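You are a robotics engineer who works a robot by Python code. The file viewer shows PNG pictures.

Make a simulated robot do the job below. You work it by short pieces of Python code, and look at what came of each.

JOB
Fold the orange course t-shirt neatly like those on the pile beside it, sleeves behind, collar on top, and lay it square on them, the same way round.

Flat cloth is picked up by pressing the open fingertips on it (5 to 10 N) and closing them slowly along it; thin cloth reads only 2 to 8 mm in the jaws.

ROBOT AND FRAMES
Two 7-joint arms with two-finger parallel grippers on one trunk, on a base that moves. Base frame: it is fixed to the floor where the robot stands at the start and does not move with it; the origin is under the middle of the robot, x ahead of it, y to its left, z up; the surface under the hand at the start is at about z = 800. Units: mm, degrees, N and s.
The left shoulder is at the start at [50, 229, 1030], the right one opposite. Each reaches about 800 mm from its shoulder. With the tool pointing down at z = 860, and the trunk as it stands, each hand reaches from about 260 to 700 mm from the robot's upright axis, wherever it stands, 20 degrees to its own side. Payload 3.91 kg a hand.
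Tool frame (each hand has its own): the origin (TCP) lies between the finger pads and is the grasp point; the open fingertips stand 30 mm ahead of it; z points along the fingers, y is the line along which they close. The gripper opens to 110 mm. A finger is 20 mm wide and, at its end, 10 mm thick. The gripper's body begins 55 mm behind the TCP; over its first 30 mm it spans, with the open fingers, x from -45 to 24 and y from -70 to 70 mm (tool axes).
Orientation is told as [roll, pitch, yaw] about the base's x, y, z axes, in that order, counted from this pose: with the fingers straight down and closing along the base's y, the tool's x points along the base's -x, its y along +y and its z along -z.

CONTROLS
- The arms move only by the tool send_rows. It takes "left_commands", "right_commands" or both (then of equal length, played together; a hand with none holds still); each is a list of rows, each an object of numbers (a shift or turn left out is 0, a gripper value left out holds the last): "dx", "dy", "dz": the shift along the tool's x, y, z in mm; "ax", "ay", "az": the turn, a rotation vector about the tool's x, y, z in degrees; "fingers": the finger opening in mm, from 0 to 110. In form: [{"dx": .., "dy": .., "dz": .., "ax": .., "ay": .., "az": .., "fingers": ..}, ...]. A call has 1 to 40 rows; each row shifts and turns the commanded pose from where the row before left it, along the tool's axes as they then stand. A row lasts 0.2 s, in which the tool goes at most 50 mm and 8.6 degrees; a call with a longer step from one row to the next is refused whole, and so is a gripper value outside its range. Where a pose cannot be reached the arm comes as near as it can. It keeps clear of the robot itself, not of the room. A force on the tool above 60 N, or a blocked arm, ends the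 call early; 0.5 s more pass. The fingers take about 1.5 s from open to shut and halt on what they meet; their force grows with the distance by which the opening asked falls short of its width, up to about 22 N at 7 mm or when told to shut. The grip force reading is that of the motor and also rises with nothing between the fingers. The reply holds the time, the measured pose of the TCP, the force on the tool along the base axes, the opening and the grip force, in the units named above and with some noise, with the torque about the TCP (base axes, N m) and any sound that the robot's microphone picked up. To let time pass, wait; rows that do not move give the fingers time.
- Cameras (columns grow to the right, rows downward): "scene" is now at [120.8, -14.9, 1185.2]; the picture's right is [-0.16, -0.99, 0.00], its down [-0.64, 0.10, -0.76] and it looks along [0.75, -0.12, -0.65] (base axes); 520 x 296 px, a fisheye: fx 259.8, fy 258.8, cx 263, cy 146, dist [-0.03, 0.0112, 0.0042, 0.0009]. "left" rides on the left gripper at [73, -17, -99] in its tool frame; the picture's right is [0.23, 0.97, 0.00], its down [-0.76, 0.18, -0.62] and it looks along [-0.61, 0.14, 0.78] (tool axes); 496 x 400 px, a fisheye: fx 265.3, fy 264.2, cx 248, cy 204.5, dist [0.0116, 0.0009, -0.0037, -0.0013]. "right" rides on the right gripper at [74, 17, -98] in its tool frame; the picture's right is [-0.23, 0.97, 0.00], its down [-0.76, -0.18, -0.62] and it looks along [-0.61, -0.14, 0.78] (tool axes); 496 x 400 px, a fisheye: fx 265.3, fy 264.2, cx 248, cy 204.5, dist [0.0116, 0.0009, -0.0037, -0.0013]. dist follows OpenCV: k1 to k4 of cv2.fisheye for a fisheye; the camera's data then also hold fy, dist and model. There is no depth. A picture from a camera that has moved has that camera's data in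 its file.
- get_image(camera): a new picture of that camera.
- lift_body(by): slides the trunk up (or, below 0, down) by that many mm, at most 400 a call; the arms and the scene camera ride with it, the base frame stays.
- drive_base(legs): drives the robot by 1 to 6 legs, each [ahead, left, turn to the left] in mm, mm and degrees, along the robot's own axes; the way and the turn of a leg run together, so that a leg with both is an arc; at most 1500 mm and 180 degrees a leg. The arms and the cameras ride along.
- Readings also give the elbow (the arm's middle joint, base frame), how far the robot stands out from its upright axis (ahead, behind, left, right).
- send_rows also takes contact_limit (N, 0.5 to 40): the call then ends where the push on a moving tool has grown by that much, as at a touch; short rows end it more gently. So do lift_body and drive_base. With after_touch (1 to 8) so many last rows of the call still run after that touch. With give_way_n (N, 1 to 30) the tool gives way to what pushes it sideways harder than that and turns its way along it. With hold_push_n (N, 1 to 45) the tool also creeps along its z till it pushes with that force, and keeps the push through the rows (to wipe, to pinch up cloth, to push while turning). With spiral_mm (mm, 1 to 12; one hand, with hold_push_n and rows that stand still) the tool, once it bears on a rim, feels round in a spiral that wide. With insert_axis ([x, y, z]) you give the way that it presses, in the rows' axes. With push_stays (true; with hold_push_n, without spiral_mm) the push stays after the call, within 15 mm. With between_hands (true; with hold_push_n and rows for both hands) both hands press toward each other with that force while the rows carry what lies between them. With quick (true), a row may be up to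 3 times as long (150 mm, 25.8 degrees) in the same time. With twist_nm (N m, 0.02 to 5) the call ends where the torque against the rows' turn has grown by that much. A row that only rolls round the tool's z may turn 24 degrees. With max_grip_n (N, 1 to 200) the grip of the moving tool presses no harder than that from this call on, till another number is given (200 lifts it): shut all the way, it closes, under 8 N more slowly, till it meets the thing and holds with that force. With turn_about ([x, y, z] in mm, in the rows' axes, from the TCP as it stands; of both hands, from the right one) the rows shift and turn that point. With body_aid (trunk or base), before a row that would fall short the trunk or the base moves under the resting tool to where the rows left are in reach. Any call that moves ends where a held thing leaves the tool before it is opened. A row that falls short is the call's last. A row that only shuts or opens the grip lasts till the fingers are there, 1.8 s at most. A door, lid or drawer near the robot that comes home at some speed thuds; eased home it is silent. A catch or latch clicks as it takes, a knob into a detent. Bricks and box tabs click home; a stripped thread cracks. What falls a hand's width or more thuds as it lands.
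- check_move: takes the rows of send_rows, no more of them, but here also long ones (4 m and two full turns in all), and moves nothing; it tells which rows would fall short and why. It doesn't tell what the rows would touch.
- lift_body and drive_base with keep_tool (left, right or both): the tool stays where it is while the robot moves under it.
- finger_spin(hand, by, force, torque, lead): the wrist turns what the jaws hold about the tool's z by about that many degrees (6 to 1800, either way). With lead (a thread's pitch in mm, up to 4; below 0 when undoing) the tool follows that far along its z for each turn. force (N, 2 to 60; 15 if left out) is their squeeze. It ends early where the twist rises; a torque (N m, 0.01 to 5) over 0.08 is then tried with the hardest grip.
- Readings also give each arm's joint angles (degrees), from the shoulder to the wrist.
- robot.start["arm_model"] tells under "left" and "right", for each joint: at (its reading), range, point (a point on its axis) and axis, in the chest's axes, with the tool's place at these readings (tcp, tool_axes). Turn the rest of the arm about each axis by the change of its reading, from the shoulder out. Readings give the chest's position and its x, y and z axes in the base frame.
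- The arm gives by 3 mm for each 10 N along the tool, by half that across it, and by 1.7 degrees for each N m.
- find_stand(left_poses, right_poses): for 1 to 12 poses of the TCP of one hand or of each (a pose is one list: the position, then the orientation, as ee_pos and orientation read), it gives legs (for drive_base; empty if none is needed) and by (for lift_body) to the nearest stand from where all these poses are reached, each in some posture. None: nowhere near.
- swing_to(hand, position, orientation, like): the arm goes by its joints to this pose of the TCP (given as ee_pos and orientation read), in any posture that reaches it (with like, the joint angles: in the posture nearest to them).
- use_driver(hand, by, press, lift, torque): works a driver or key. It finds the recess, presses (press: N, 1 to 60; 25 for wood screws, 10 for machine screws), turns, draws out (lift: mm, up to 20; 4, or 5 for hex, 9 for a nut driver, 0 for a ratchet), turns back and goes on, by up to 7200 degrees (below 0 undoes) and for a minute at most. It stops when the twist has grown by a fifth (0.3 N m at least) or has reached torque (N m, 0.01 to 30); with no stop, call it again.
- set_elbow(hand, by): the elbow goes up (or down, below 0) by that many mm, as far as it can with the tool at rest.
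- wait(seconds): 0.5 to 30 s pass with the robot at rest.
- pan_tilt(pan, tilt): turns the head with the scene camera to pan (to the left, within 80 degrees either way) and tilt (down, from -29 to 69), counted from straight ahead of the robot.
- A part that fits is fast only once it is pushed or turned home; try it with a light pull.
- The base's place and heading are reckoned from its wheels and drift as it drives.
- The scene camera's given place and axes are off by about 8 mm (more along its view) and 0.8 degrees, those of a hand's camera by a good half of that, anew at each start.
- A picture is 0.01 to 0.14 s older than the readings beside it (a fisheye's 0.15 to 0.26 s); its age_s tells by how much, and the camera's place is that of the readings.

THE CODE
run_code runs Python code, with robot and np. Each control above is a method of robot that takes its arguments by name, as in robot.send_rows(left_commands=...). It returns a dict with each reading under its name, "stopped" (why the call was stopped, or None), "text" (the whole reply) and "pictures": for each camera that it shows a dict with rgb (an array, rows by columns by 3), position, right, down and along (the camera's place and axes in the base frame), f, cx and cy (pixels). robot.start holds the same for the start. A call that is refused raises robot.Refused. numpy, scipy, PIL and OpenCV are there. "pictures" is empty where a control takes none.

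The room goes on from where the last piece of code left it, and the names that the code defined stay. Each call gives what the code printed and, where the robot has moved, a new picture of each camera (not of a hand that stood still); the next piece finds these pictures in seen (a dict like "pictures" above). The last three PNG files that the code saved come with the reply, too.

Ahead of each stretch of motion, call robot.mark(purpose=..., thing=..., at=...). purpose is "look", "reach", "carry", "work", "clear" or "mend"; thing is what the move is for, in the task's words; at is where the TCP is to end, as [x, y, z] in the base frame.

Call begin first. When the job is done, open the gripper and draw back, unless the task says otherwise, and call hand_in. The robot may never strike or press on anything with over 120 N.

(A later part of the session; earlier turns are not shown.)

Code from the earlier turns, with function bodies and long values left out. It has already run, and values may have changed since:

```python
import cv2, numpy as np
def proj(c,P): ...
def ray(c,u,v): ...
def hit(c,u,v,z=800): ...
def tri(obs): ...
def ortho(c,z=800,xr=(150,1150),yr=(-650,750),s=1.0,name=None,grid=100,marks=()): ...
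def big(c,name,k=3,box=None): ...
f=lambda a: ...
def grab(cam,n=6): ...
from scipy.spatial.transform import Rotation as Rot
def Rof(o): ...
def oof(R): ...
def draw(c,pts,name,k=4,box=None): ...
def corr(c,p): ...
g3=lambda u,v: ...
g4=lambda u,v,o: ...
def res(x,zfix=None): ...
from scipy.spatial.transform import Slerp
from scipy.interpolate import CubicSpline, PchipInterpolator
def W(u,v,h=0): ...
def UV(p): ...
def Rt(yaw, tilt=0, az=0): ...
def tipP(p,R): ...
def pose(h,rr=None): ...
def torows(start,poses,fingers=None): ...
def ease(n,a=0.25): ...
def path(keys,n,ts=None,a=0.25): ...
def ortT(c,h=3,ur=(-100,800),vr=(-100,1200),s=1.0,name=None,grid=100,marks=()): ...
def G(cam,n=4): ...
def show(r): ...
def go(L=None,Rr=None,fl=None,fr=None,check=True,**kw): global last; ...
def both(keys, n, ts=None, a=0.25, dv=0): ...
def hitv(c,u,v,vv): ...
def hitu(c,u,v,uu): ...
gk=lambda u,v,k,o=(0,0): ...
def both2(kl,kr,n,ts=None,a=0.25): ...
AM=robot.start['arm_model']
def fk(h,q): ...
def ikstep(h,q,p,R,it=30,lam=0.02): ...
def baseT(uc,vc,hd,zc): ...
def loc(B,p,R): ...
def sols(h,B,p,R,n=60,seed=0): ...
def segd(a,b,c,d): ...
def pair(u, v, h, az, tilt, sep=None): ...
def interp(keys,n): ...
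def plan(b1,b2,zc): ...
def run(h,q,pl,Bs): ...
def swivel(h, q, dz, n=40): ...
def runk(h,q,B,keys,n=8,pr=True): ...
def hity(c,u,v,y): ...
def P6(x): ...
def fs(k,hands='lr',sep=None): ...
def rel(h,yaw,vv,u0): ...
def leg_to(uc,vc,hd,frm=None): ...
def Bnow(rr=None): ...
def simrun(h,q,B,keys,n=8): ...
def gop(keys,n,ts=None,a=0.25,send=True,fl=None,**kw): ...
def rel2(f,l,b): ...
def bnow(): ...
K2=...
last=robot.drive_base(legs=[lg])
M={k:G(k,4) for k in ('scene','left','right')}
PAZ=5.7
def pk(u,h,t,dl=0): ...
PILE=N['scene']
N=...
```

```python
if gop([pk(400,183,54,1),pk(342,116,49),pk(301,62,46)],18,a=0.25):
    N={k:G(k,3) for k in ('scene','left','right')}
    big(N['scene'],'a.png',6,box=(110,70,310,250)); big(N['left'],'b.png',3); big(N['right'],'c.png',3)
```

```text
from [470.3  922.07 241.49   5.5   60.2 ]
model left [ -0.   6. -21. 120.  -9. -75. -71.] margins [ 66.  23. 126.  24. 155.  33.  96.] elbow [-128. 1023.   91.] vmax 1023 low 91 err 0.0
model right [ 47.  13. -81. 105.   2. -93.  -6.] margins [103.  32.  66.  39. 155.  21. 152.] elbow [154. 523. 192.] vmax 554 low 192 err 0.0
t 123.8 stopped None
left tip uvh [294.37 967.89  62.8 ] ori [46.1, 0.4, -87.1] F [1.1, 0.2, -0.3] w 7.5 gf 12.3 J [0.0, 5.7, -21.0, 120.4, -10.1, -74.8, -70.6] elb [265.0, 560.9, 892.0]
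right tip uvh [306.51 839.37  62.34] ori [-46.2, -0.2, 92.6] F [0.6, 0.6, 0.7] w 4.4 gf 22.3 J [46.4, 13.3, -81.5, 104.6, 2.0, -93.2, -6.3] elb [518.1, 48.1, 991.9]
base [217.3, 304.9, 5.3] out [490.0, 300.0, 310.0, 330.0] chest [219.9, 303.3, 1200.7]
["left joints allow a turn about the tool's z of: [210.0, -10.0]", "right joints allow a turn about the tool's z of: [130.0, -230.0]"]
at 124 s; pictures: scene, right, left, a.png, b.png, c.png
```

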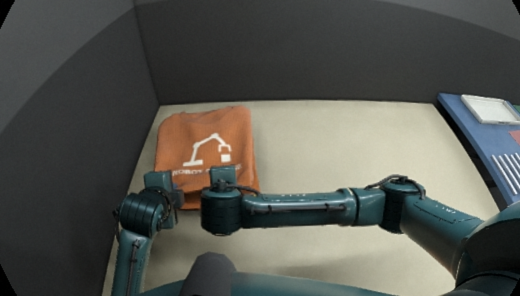

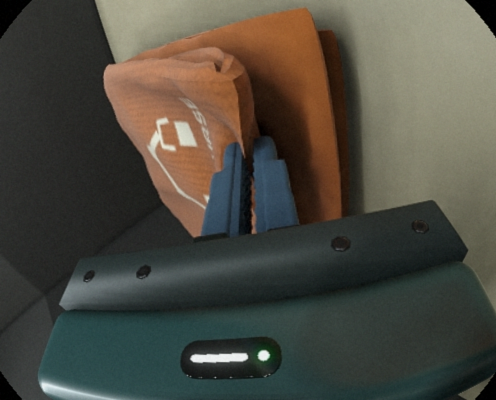

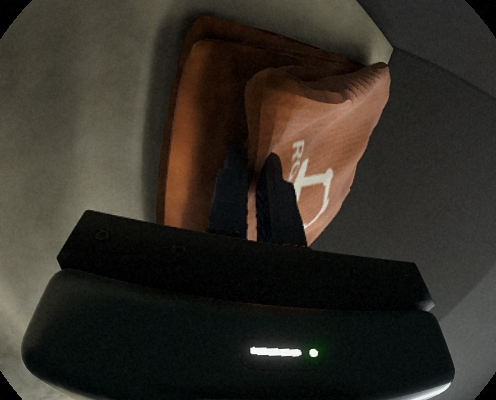

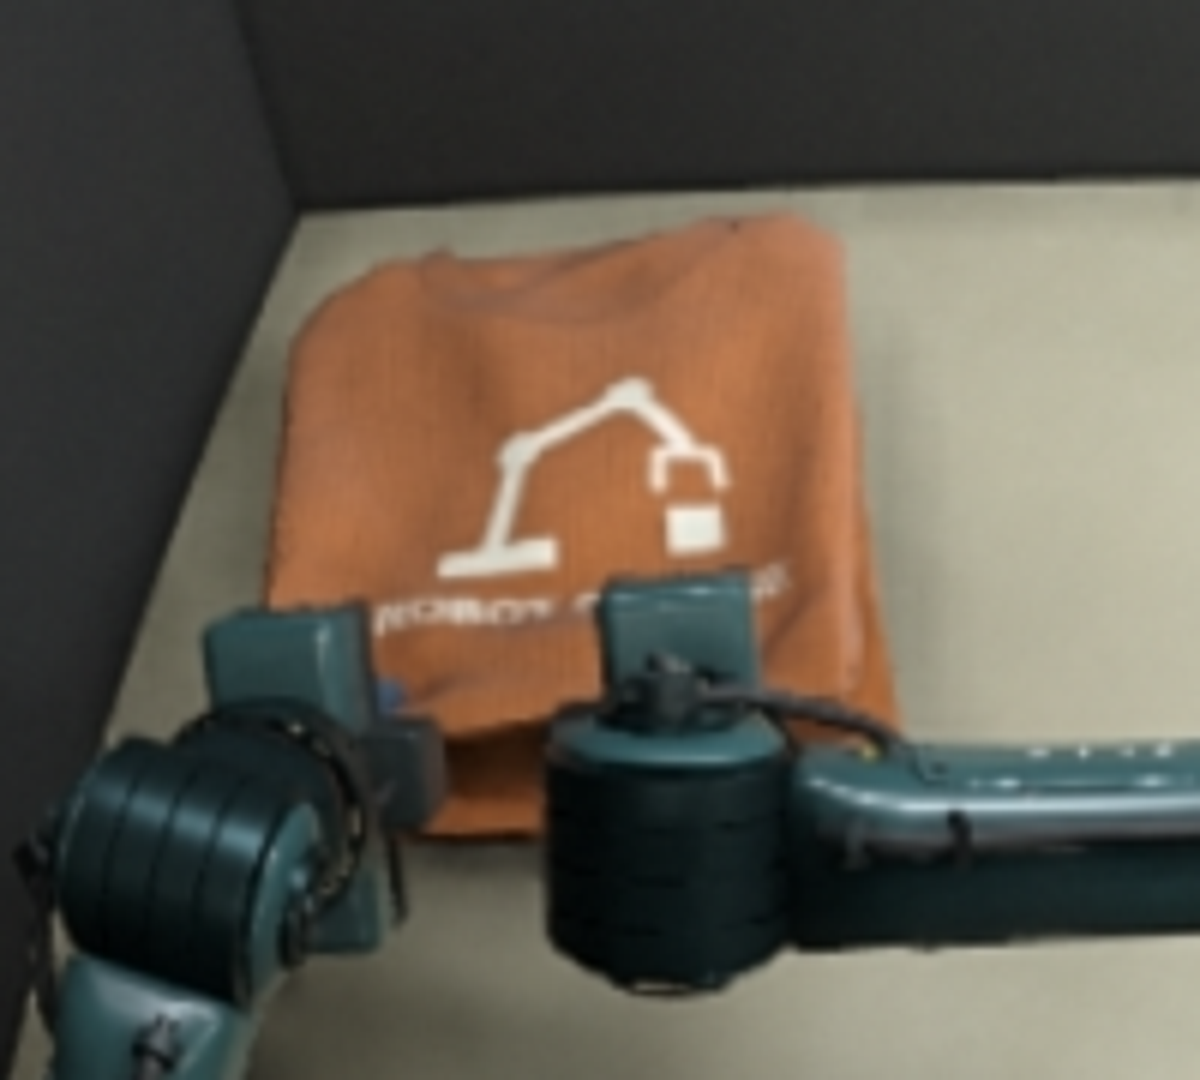

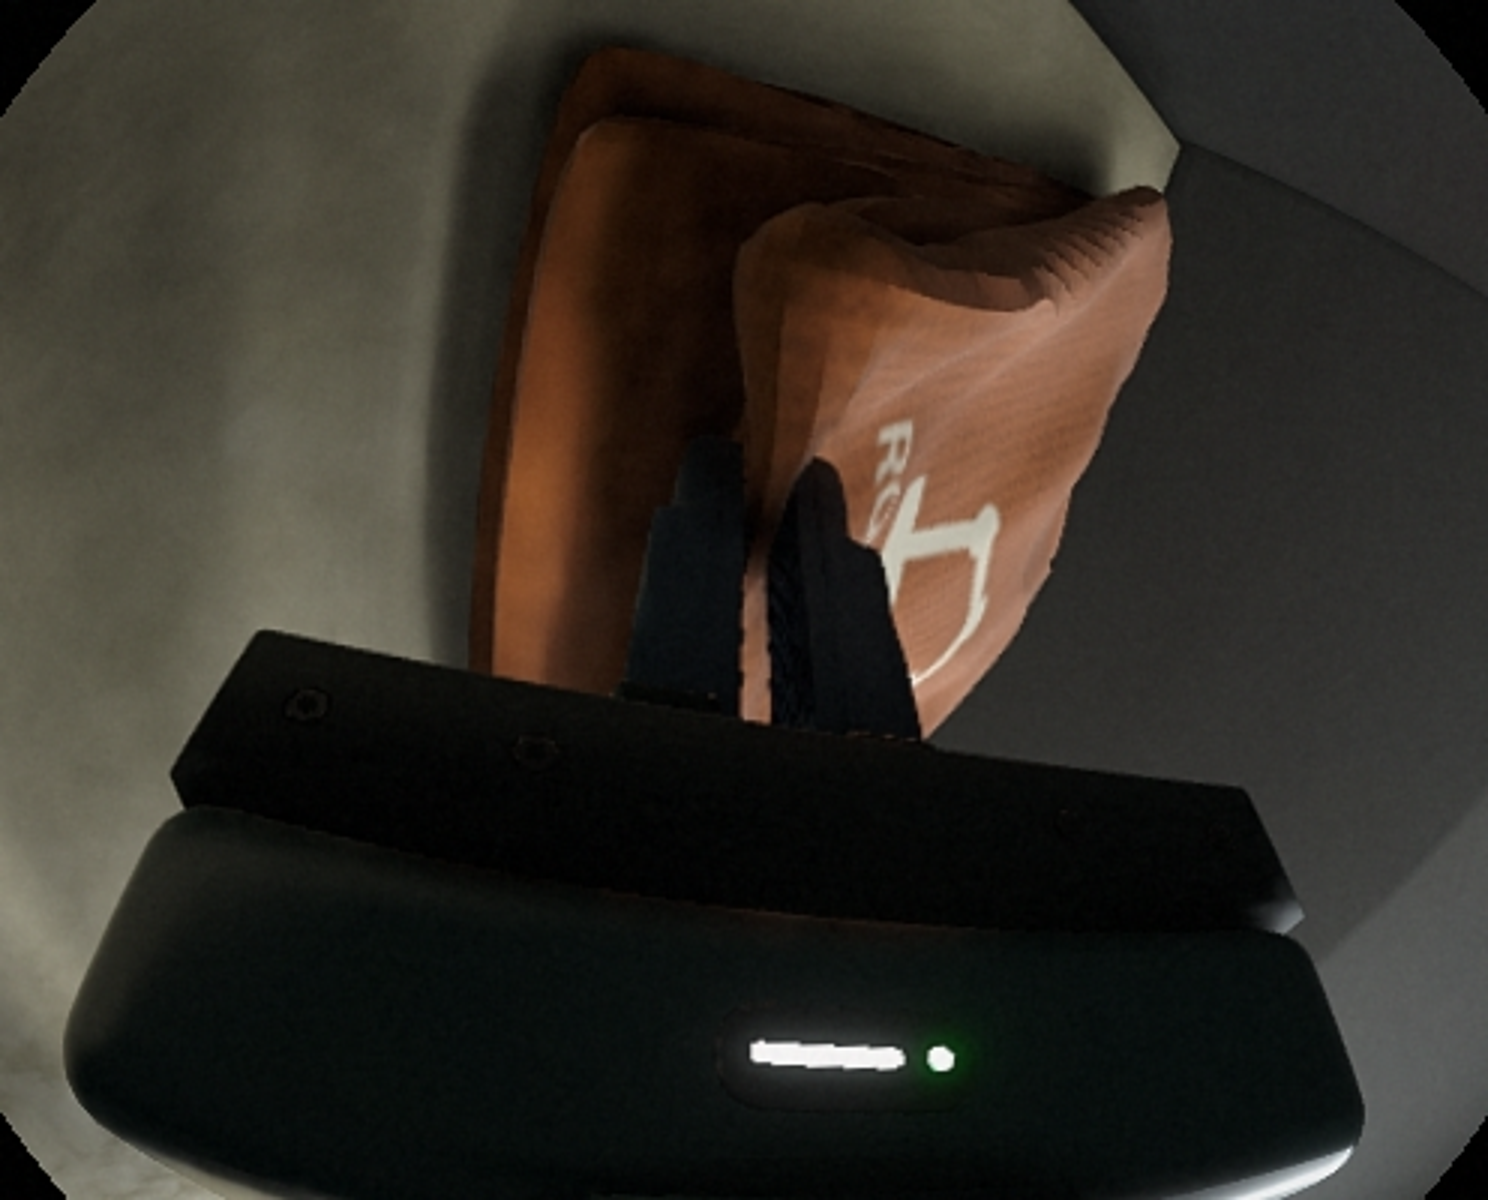

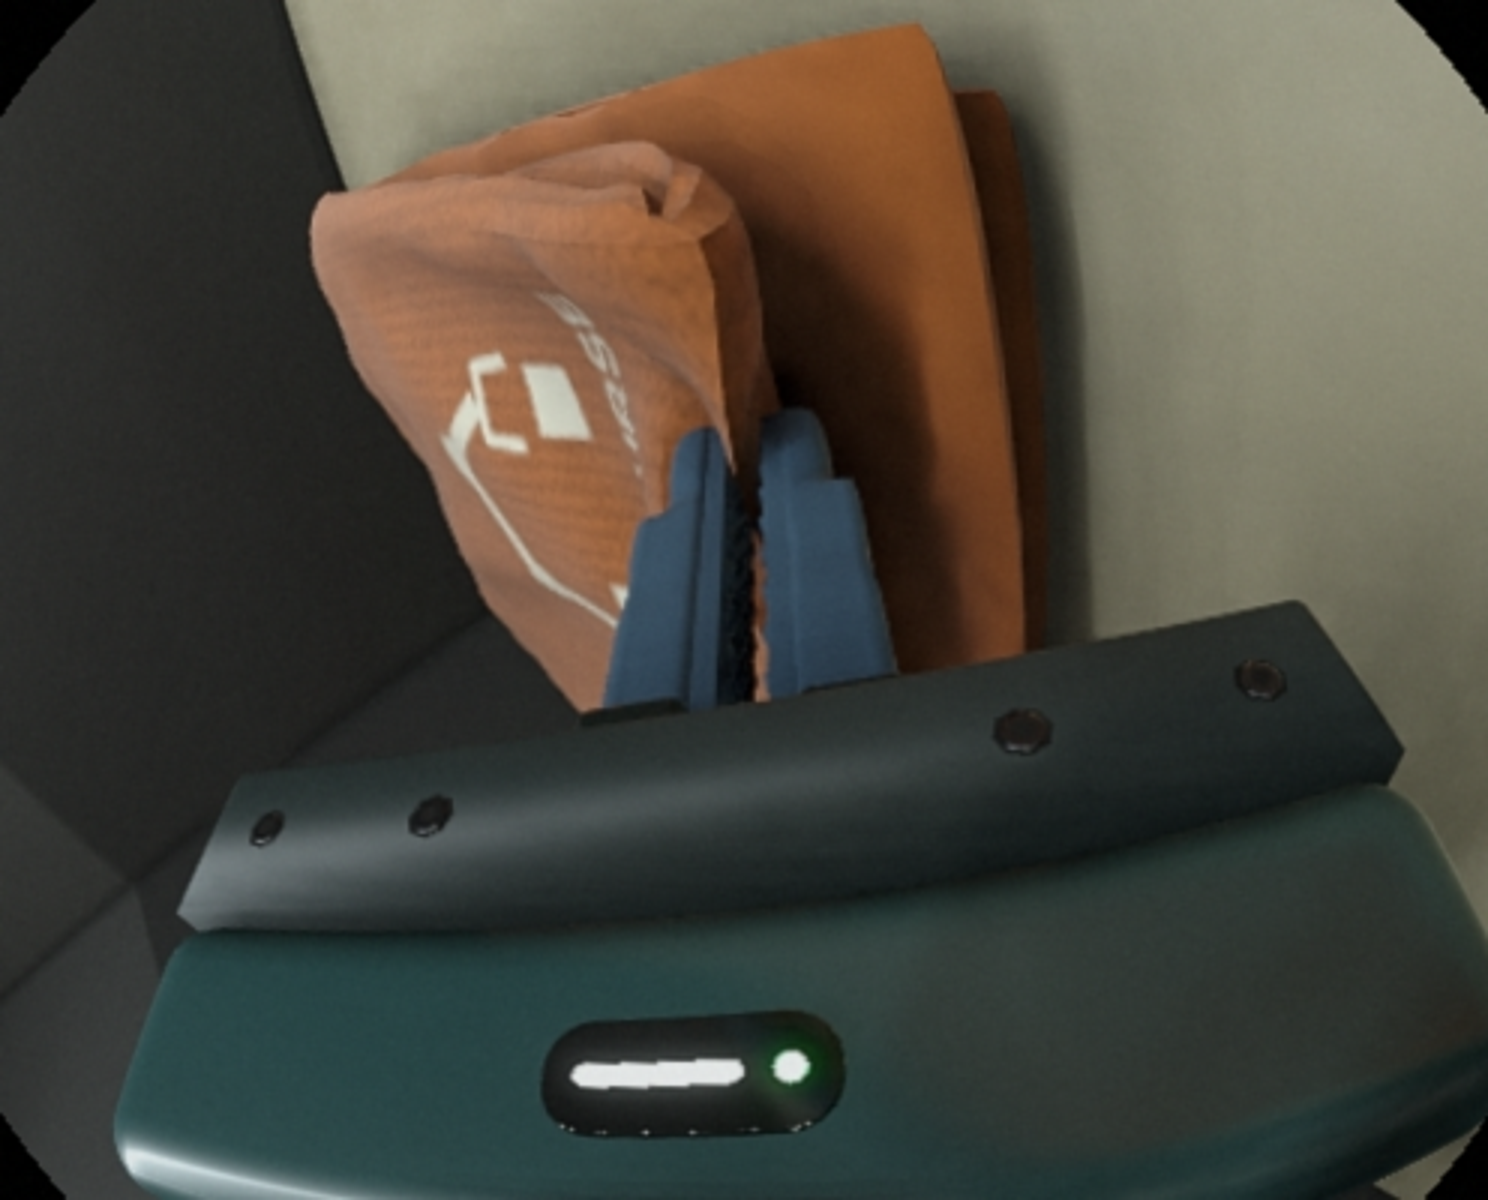

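```python
s6=lambda u,v:gk(u,v,6,(110,70))
T={'farR':[(N['scene'],*s6(800,216)),(N['right'],*g3(313,225))],
'square':[(N['scene'],*s6(697,530)),(N['right'],*g3(557,402))],
'topjoint':[(N['scene'],*s6(632,395)),(N['right'],*g3(452,440))],
'elbow':[(N['scene'],*s6(520,452)),(N['left'],*g3(985,522)),(N['right'],*g3(540,577))],
'barL':[(N['scene'],*s6(440,566)),(N['left'],*g3(918,480))],
'R':[(N['scene'],*s6(380,622)),(N['left'],*g3(893,430))],
'farL':[(N['scene'],*s6(305,335)),(N['left'],*g3(1155,192))],
'colL':[(N['scene'],*s6(443,250)),(N['left'],*g3(1052,572))]}
for k,o in T.items():
    p,e=tri(o); print(k,UV(p),e)
PC=[(288,764),(260,1036),(582,1070),(610,797)]
ortT(N['scene'],h=45,ur=(200,720),vr=(700,1150),s=2,name='b.png',grid=50,marks=PC)
```

```text
farR [639.11 810.35  40.79] [array([ 1.3, -0.2]), array([1.1, 2.3])]
square [395.45 851.17  55.67] [array([-0.4,  0.3]), array([-1.1, -0.8])]
topjoint [476.04 884.77  62.47] [array([ 0.4, -0.3]), array([0.9, 0.8])]
elbow [440.61 934.23  63.09] [array([-0.2, -0.4]), array([-0.4,  0.5]), array([ 1. , -0.1])]
barL [373.31 959.4   60.94] [array([0.1, 0.1]), array([ 0.4, -0.1])]
R [339.98 978.95  64.21] [array([0.1, 0.1]), array([ 0.7, -0.2])]
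farL [ 559.53 1080.65   35.88] [array([-0.1, -0.1]), array([-0.3,  0.2])]
colL [477.77 943.68 114.61] [array([8. , 9.9]), array([29.3, -4.1])]
at 124 s; pictures: b.png
```

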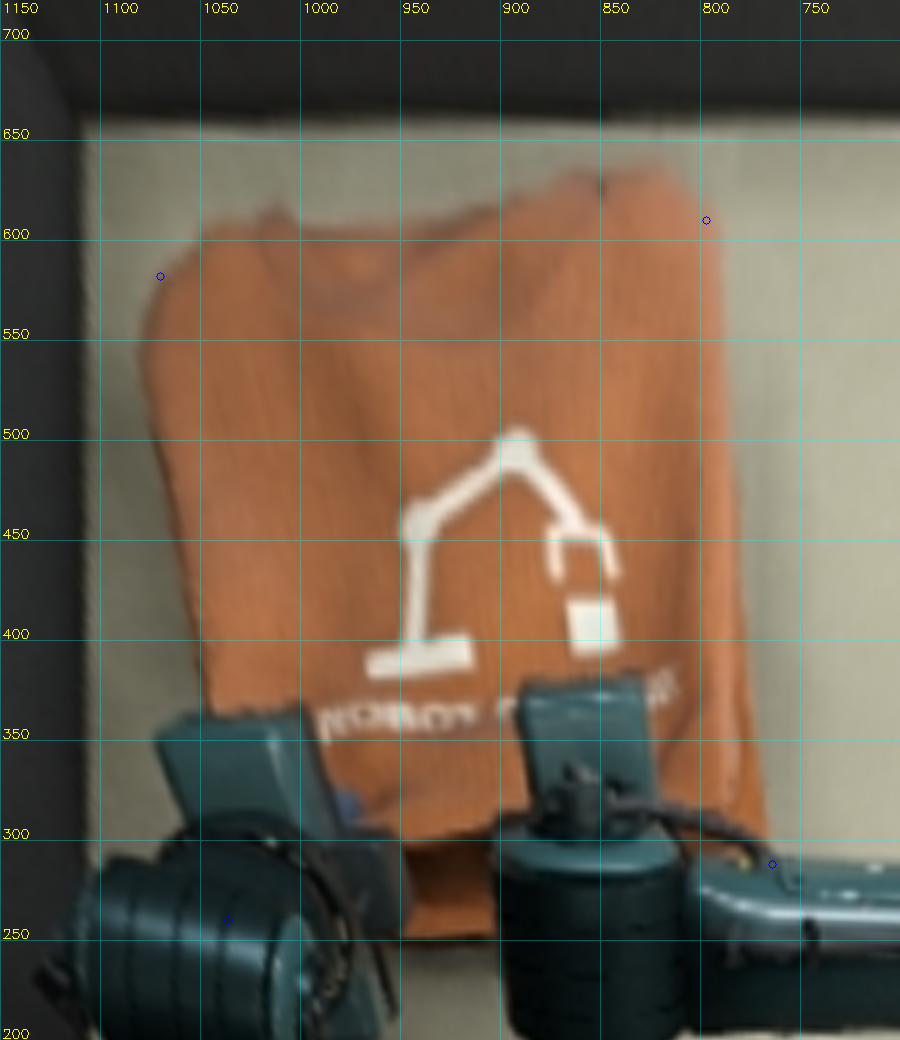

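```python
if gop([pk(290,55,46),pk(284,44,46)],7,a=0.35):
    N={k:G(k,3) for k in ('scene','left','right')}
    ortT(N['scene'],h=45,ur=(200,720),vr=(700,1150),s=2,name='a.png',grid=50,marks=PC); big(N['left'],'b.png',3); big(N['right'],'c.png',3)
```

```text
from [300.44 903.63  62.57   5.4   46.15]
model left [ -4.   7. -21. 121. -11. -71. -69.] margins [ 62.  29. 126.  23. 153.  41. 101.] elbow [-152. 1025.   91.] vmax 1025 low 91 err 0.0
model right [ 44.  14. -84. 105.  -0. -93.  -4.] margins [110.  36.  63.  39. 162.  21. 166.] elbow [144. 521. 183.] vmax 524 low 183 err 0.0
t 125.6 stopped None
left tip uvh [278.93 966.37  46.9 ] ori [46.9, -0.2, -87.6] F [4.2, -0.3, 5.5] w 8.1 gf 13.3 J [-4.5, 7.3, -21.3, 121.2, -10.7, -70.2, -69.2] elb [240.0, 567.1, 891.9]
right tip uvh [290.89 836.26  46.36] ori [-46.0, 0.0, 92.6] F [1.5, 0.6, 5.0] w 4.9 gf 21.7 J [44.3, 13.6, -83.3, 105.1, -0.3, -93.3, -4.7] elb [510.0, 46.0, 983.0]
base [217.3, 304.9, 5.3] out [480.0, 300.0, 320.0, 340.0] chest [219.5, 303.1, 1200.8]
["left joints allow a turn about the tool's z of: [210.0, -10.0]", "right joints allow a turn about the tool's z of: [120.0, -230.0]"]
at 126 s; pictures: scene, right, left, a.png, b.png, c.png
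```

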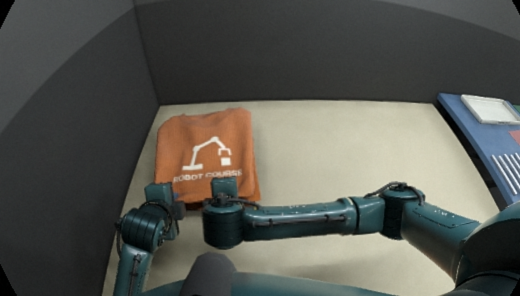

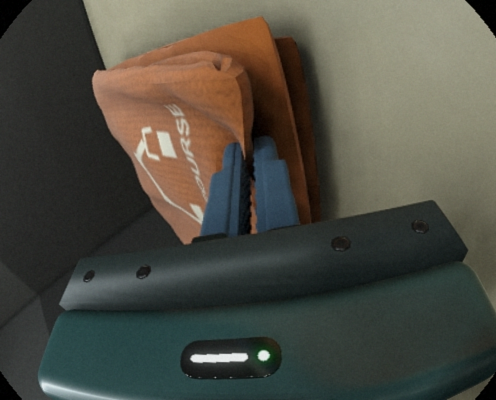

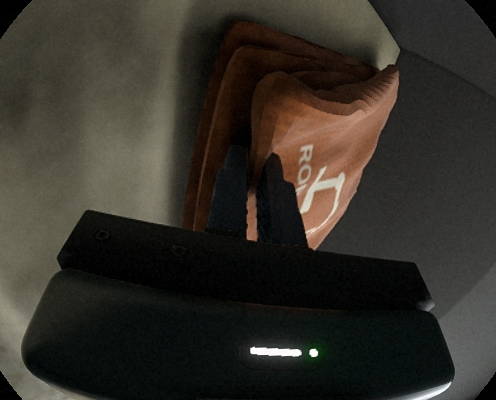

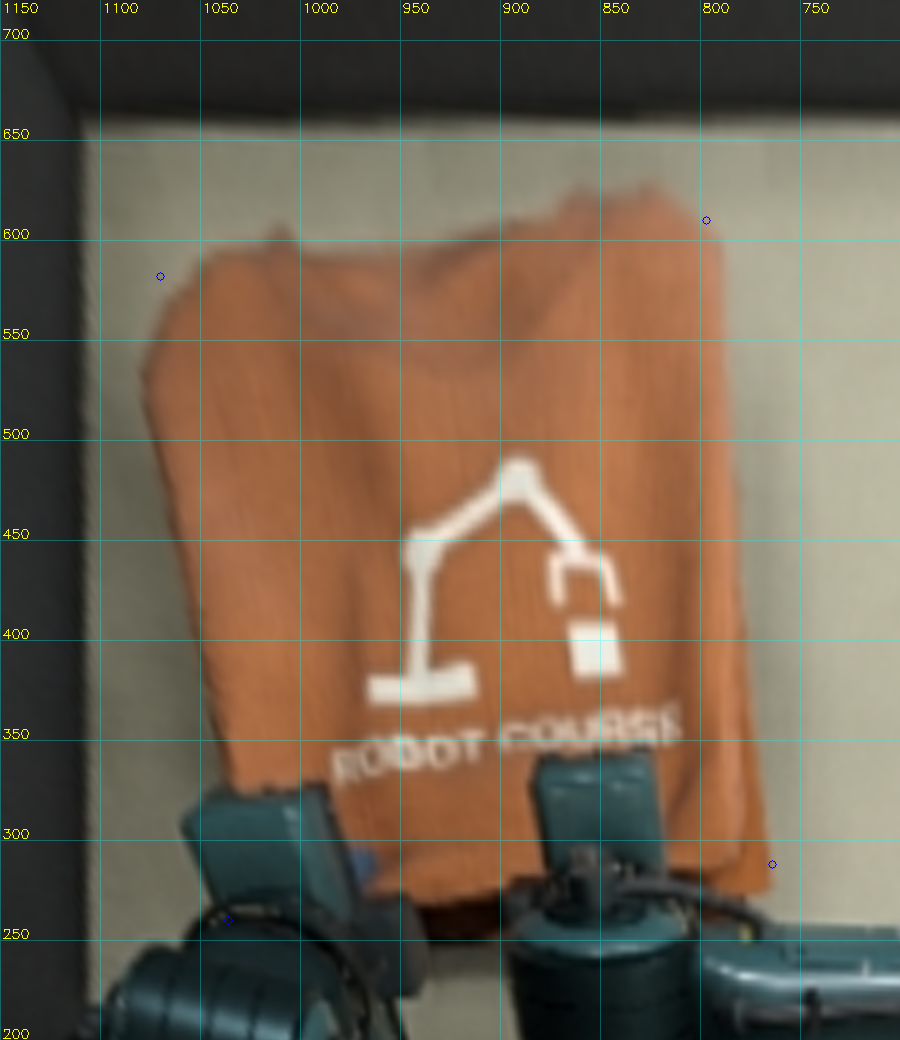

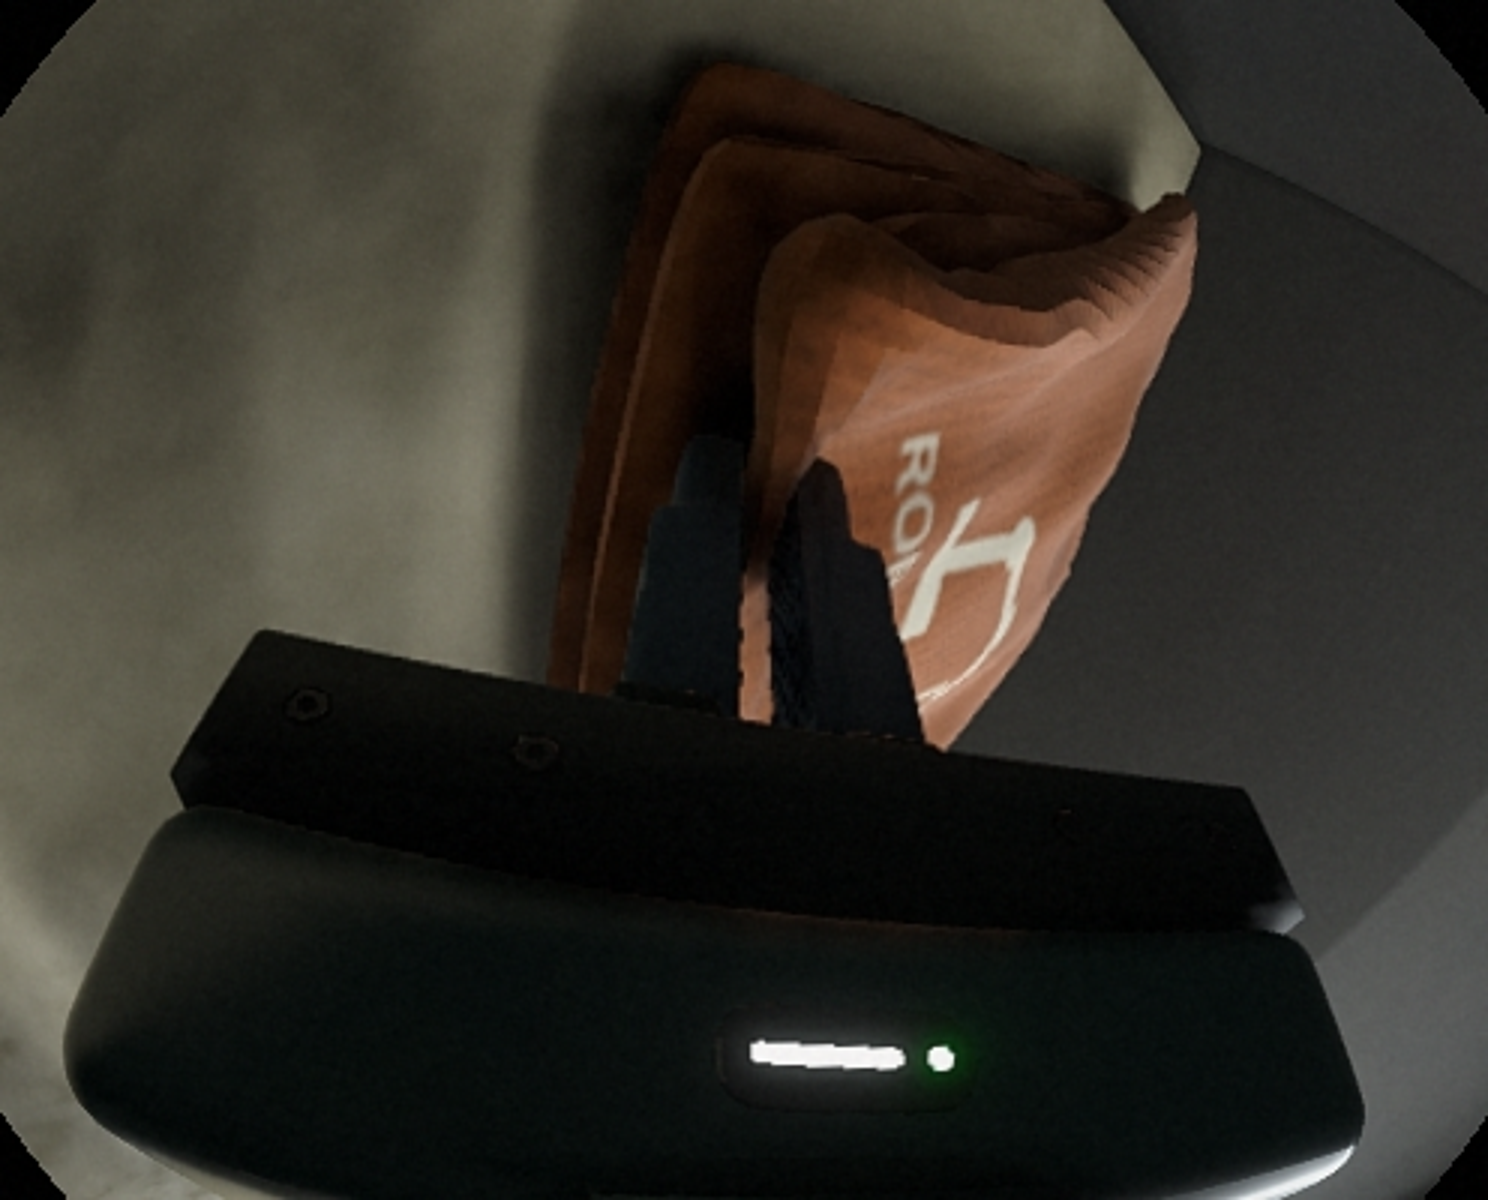

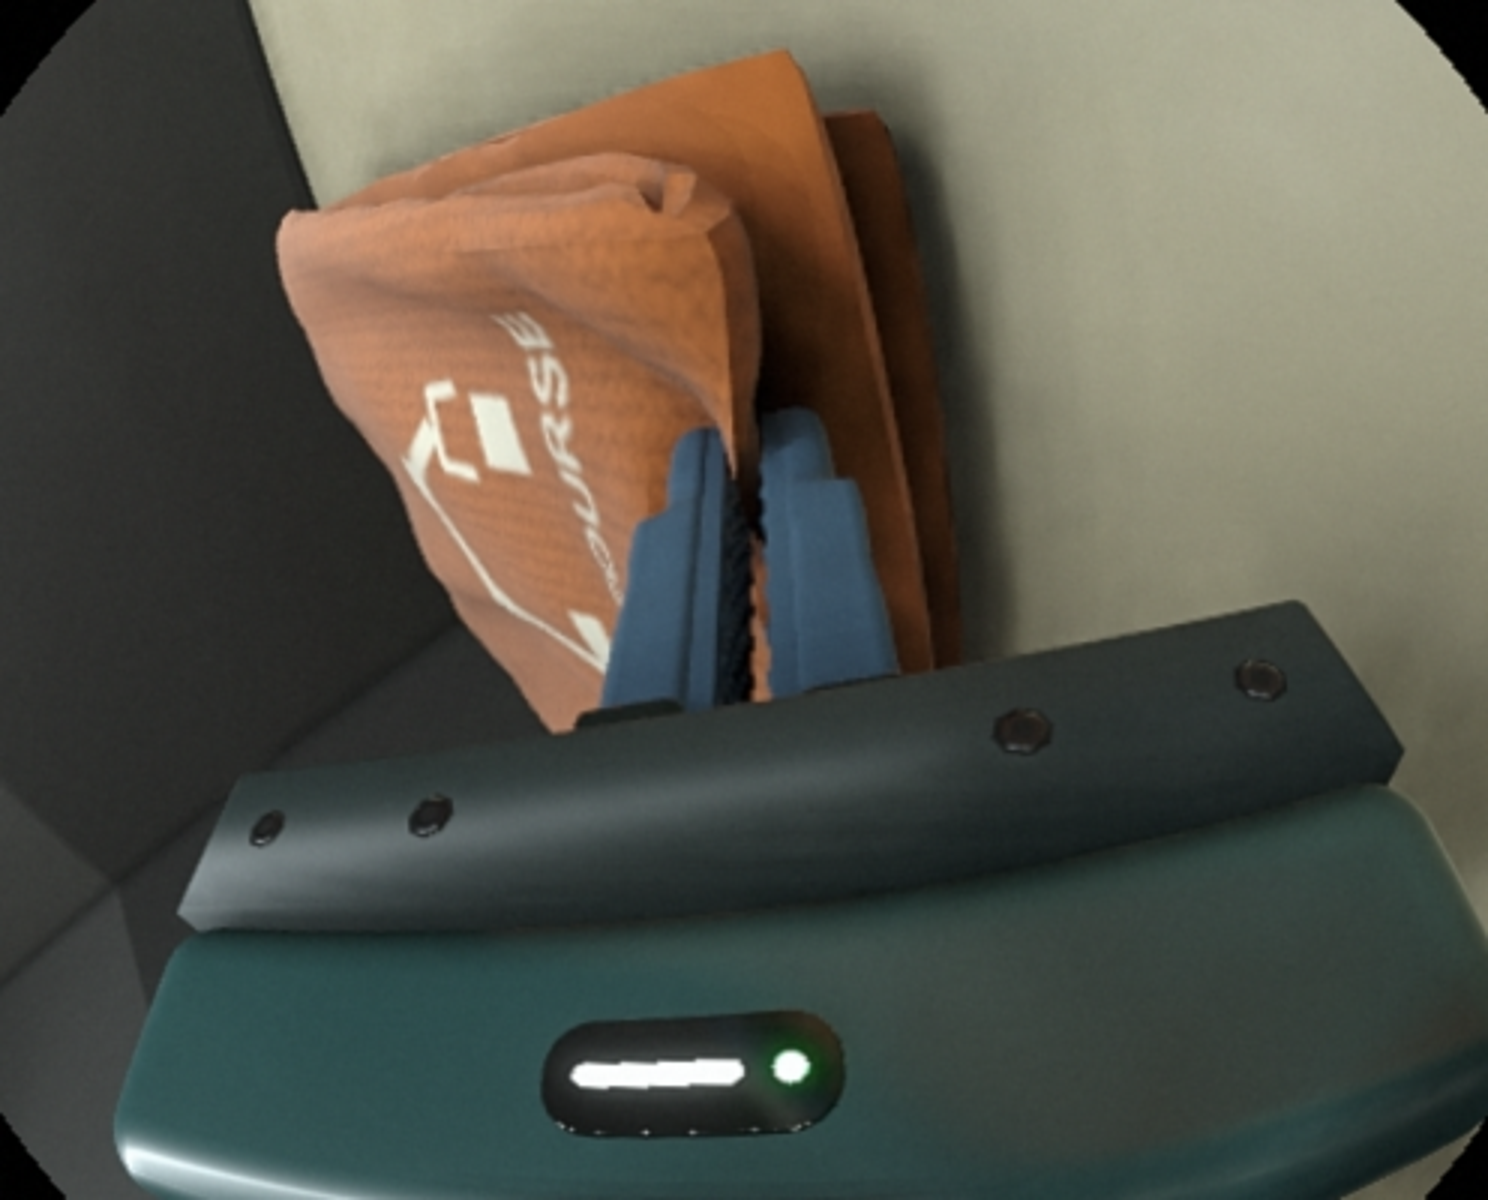

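```python
robot.mark(purpose='clear',thing='the folded orange t-shirt on the pile',at=list(pair(*pk(215,135,42))[0][0]))
ks=[pk(284.5,49,46),pk(284,52,46),pk(283.5,54,46),pk(283,55,46)]
PP=[pair(*k) for k in ks]
K=np.array([ks[-1],pk(252,80,46),pk(215,135,42)]); sp=PchipInterpolator([0,.42,1],K)
PP+=[pair(*sp(s)) for s in ease(10,0.3)]
fo=[9,15,20,22]+[23,24,26,29,33,38,44,50,55,60]
if go([p[0] for p in PP],[p[1] for p in PP],fo,fo):
    N={k:G(k,4) for k in ('scene','left','right')}
    ortT(N['scene'],h=50,ur=(200,720),vr=(700,1150),s=2,name='a.png',grid=50,marks=PC); big(N['left'],'b.png',3); big(N['right'],'c.png',3)
```

```text
t 129.0 stopped None
left tip uvh [208.48 958.24 133.29] ori [41.1, 0.1, -87.2] F [0.4, 0.3, -0.6] w 60.1 gf 0.1 J [-2.9, 3.9, -23.5, 142.0, -12.1, -98.9, -74.1] elb [250.0, 549.1, 889.9]
right tip uvh [222.02 830.36 134.24] ori [-41.8, 0.0, 92.8] F [0.1, 0.2, 0.3] w 59.5 gf 0.0 J [53.9, 10.3, -84.1, 122.5, 14.2, -114.4, 1.5] elb [543.2, 67.2, 1021.0]
base [217.3, 304.9, 5.3] out [420.0, 300.0, 310.0, 330.0] chest [219.8, 303.3, 1200.6]
["left joints allow a turn about the tool's z of: [220.0, 0.0]", "right joints allow a turn about the tool's z of: [170.0, -230.0]"]
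at 129 s; pictures: scene, right, left, a.png, b.png, c.png
```

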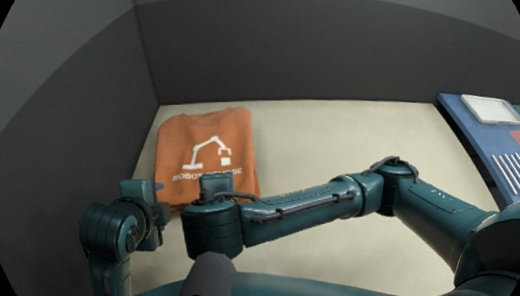

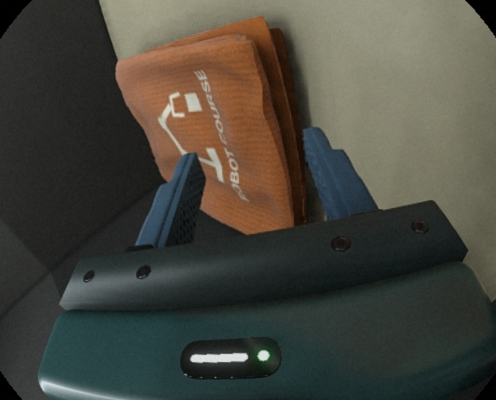

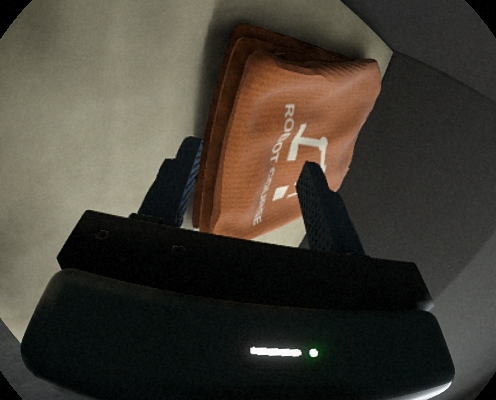

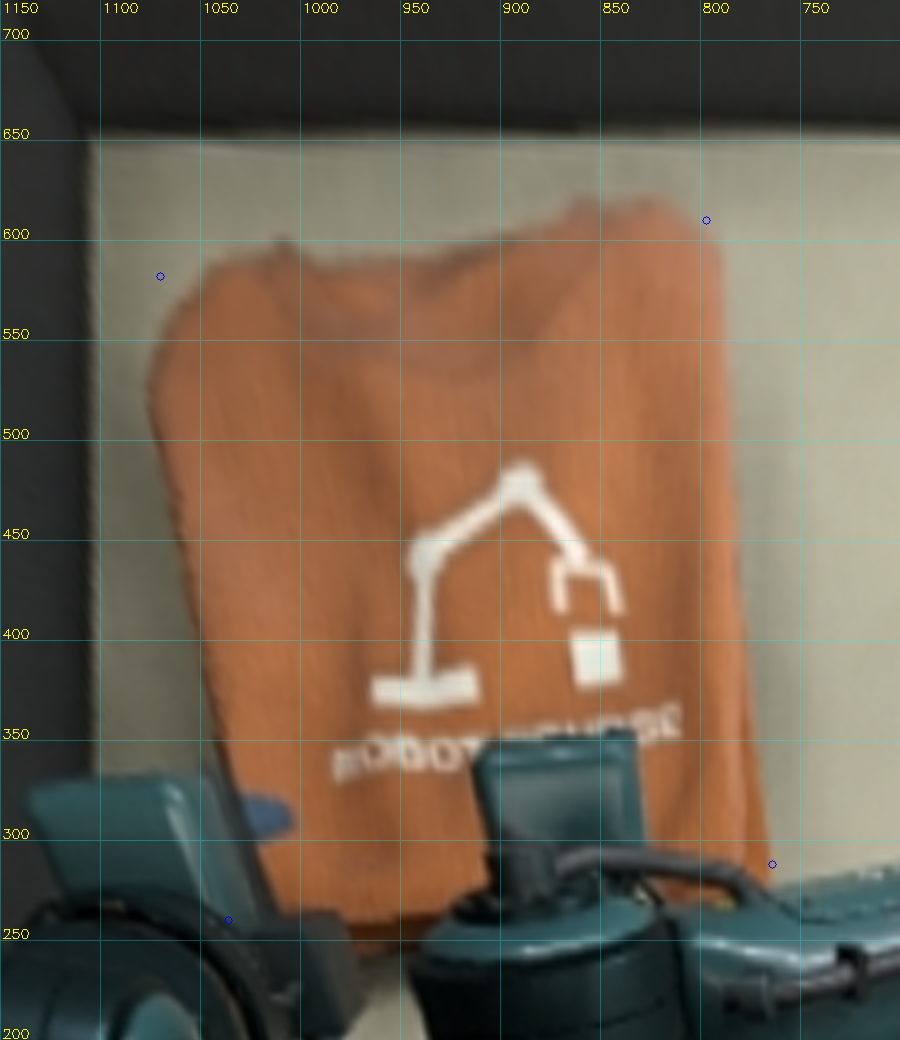

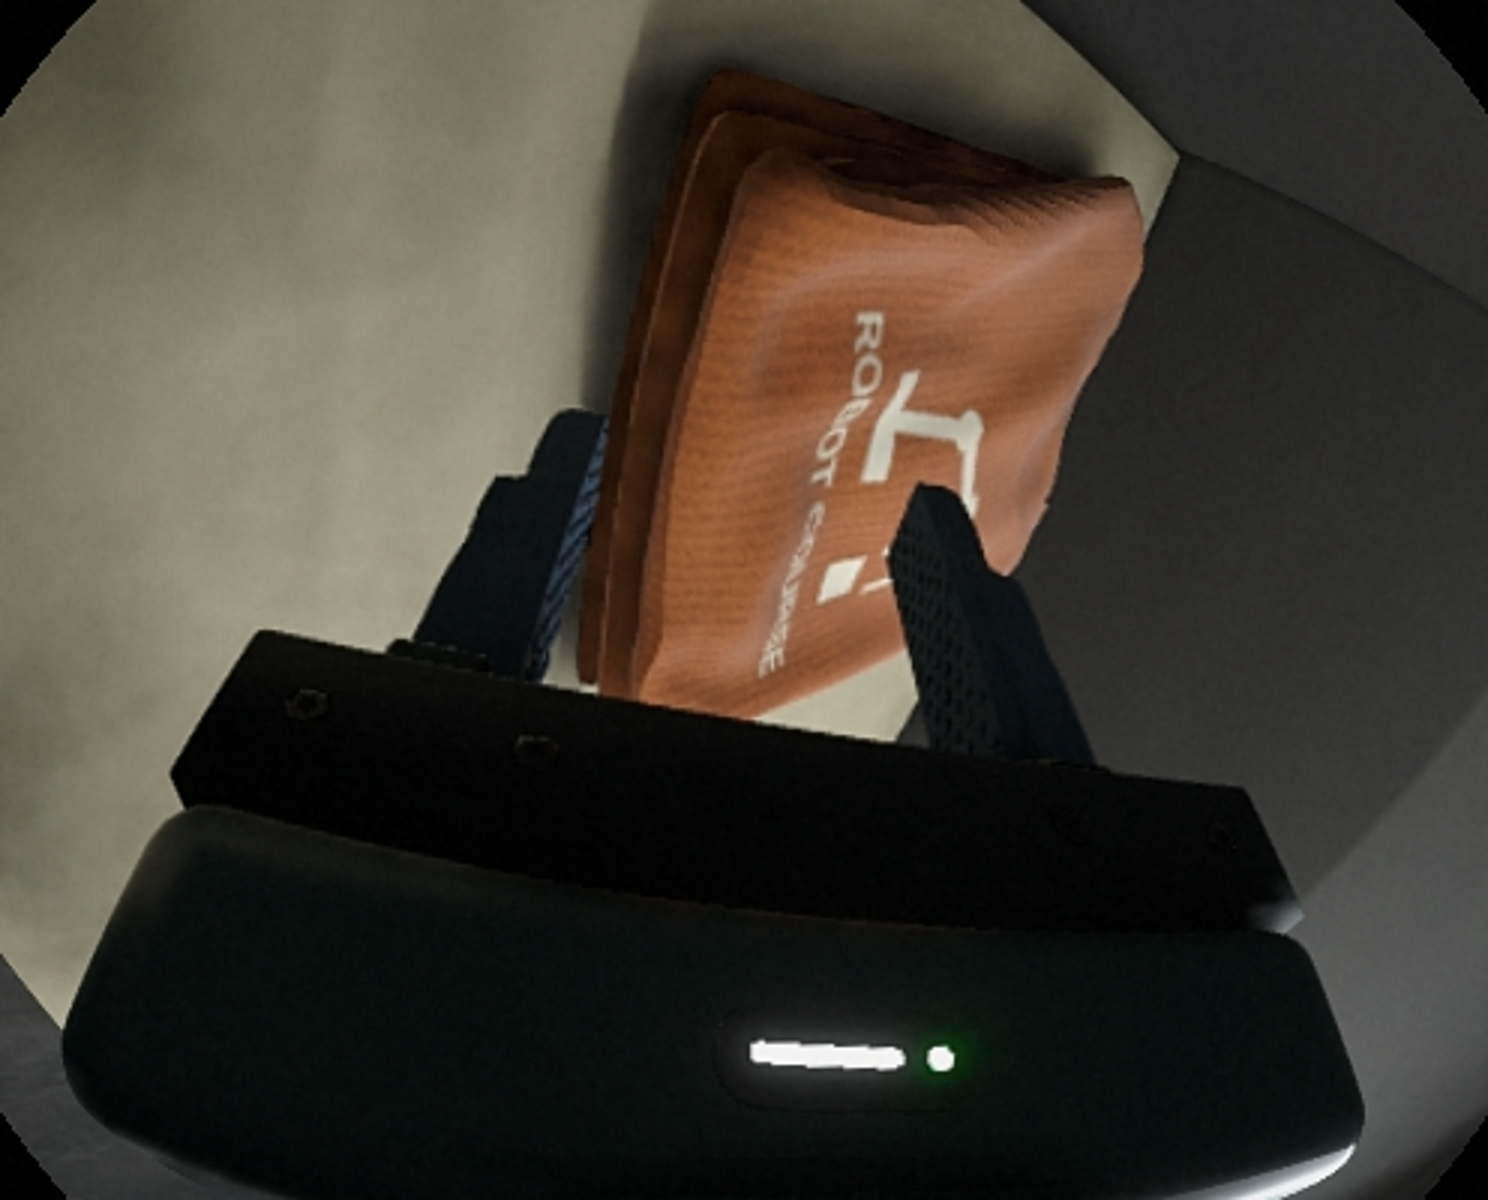

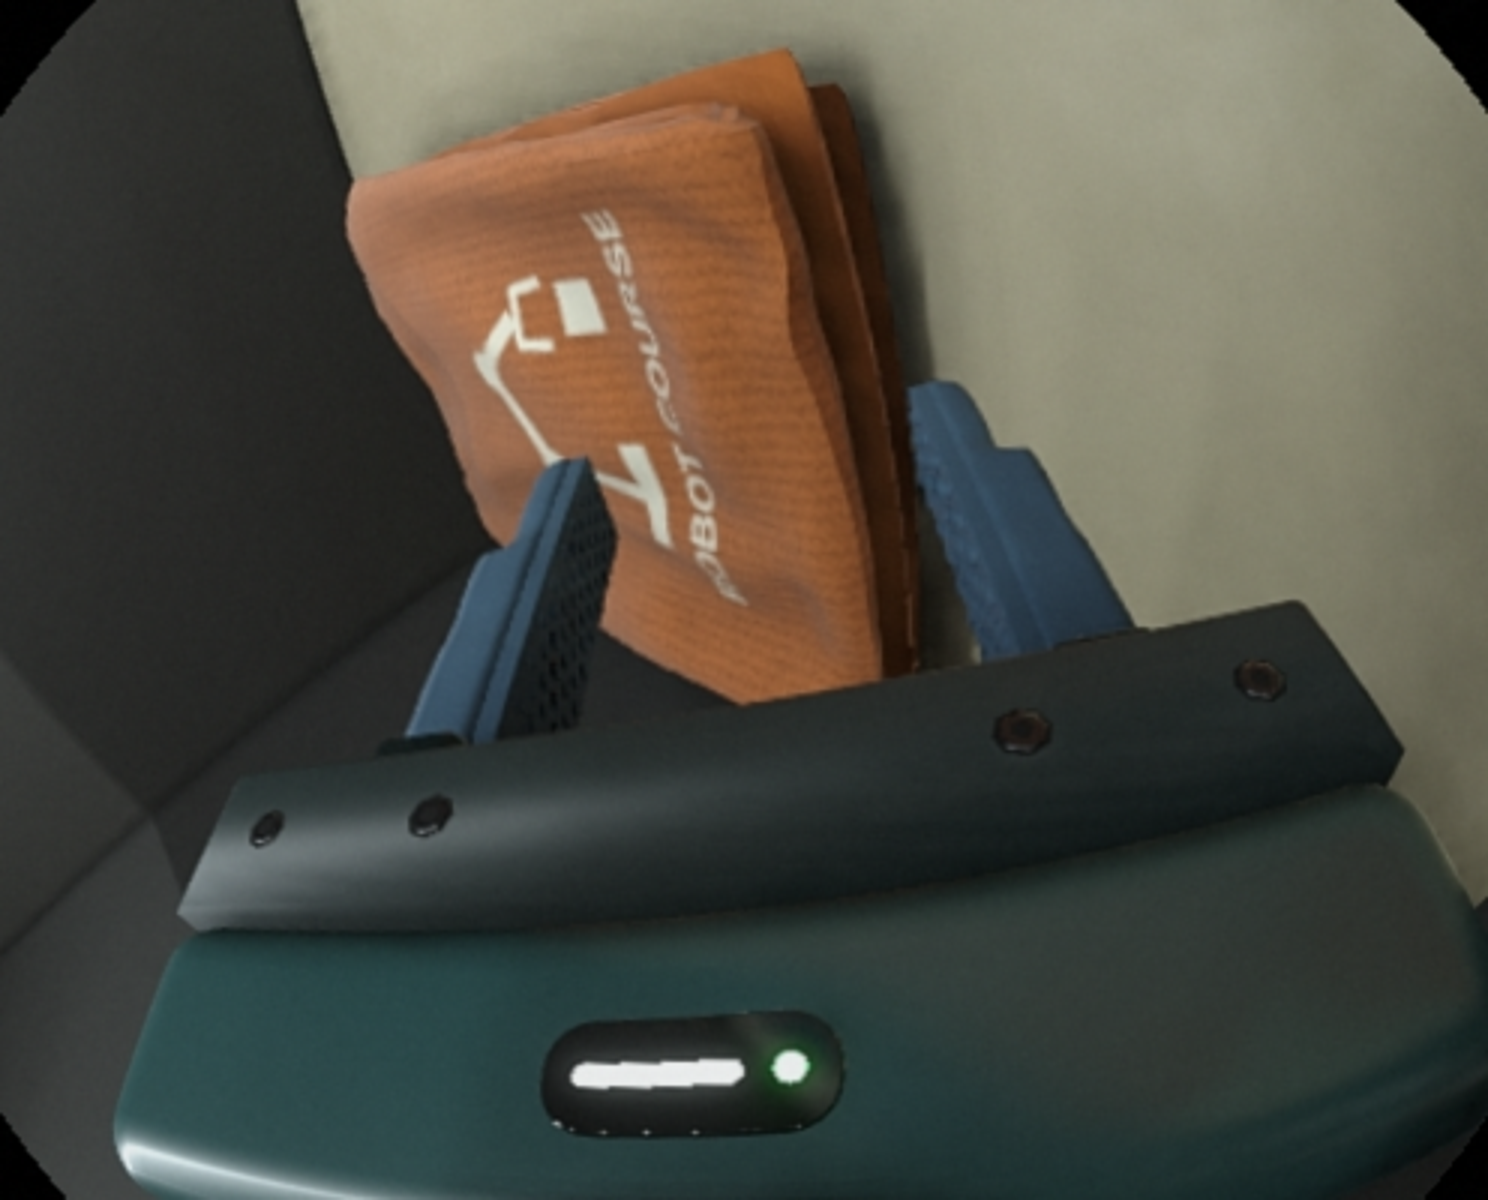

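```python
Rv=Rt(90,32,80); pv=tipP(W(490,790,190),Rv)
Rm=Slerp([0,1],Rot.from_matrix([pose('right')[1],Rv]))(0.4).as_matrix()
Pth=path([pose('right'),(tipP(W(320,790,185),Rm),Rm),(pv,Rv)],16,ts=[0,.42,1])
q=np.array(last['right_joint angles']); B=Bnow(); rg=np.array(AM['right']['range'])
for P in Pth:
    q,e1,e2=ikstep('right',q,*loc(B,*P))
print(q.round(),e1,UV(B[0]@fk('right',q)[2][3]+B[1]))
robot.mark(purpose='look',thing='the collar end of the folded orange t-shirt',at=list(pv))
if go(None,Pth,None,list(np.linspace(62,110,16))):
    V={k:G(k,6) for k in ('scene','left','right')}
    big(V['right'],'a.png',3); big(V['scene'],'b.png',7,box=(130,80,290,230))
    ortT(V['right'],h=55,ur=(200,720),vr=(700,1150),s=2,name='c.png',grid=50,marks=PC)
```

```text
[ 69.  14. -45.  54.  71. -83. -54.] 0.0002849624403721755 [218.85 525.74 305.09]
t 132.6 stopped None
left tip uvh [208.45 958.74 132.79] ori [41.1, 0.1, -87.2] F [0.7, 0.2, -0.5] w 60.1 gf 0.1 J [-2.9, 3.9, -23.5, 142.0, -12.1, -98.8, -74.0] elb [250.0, 549.1, 889.9]
right tip uvh [489.32 789.44 188.82] ori [-6.3, -31.3, 88.5] F [-0.3, -0.8, -0.1] w 109.5 gf 0.0 J [68.4, 13.5, -43.9, 54.4, 69.9, -83.8, -53.9] elb [583.1, 46.9, 1102.2]
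base [217.2, 304.9, 5.3] out [710.0, 300.0, 310.0, 360.0] chest [219.7, 303.3, 1200.7]
["right joints allow a turn about the tool's z of: [230.0, -120.0]"]
at 133 s; pictures: scene, right, a.png, b.png, c.png
```

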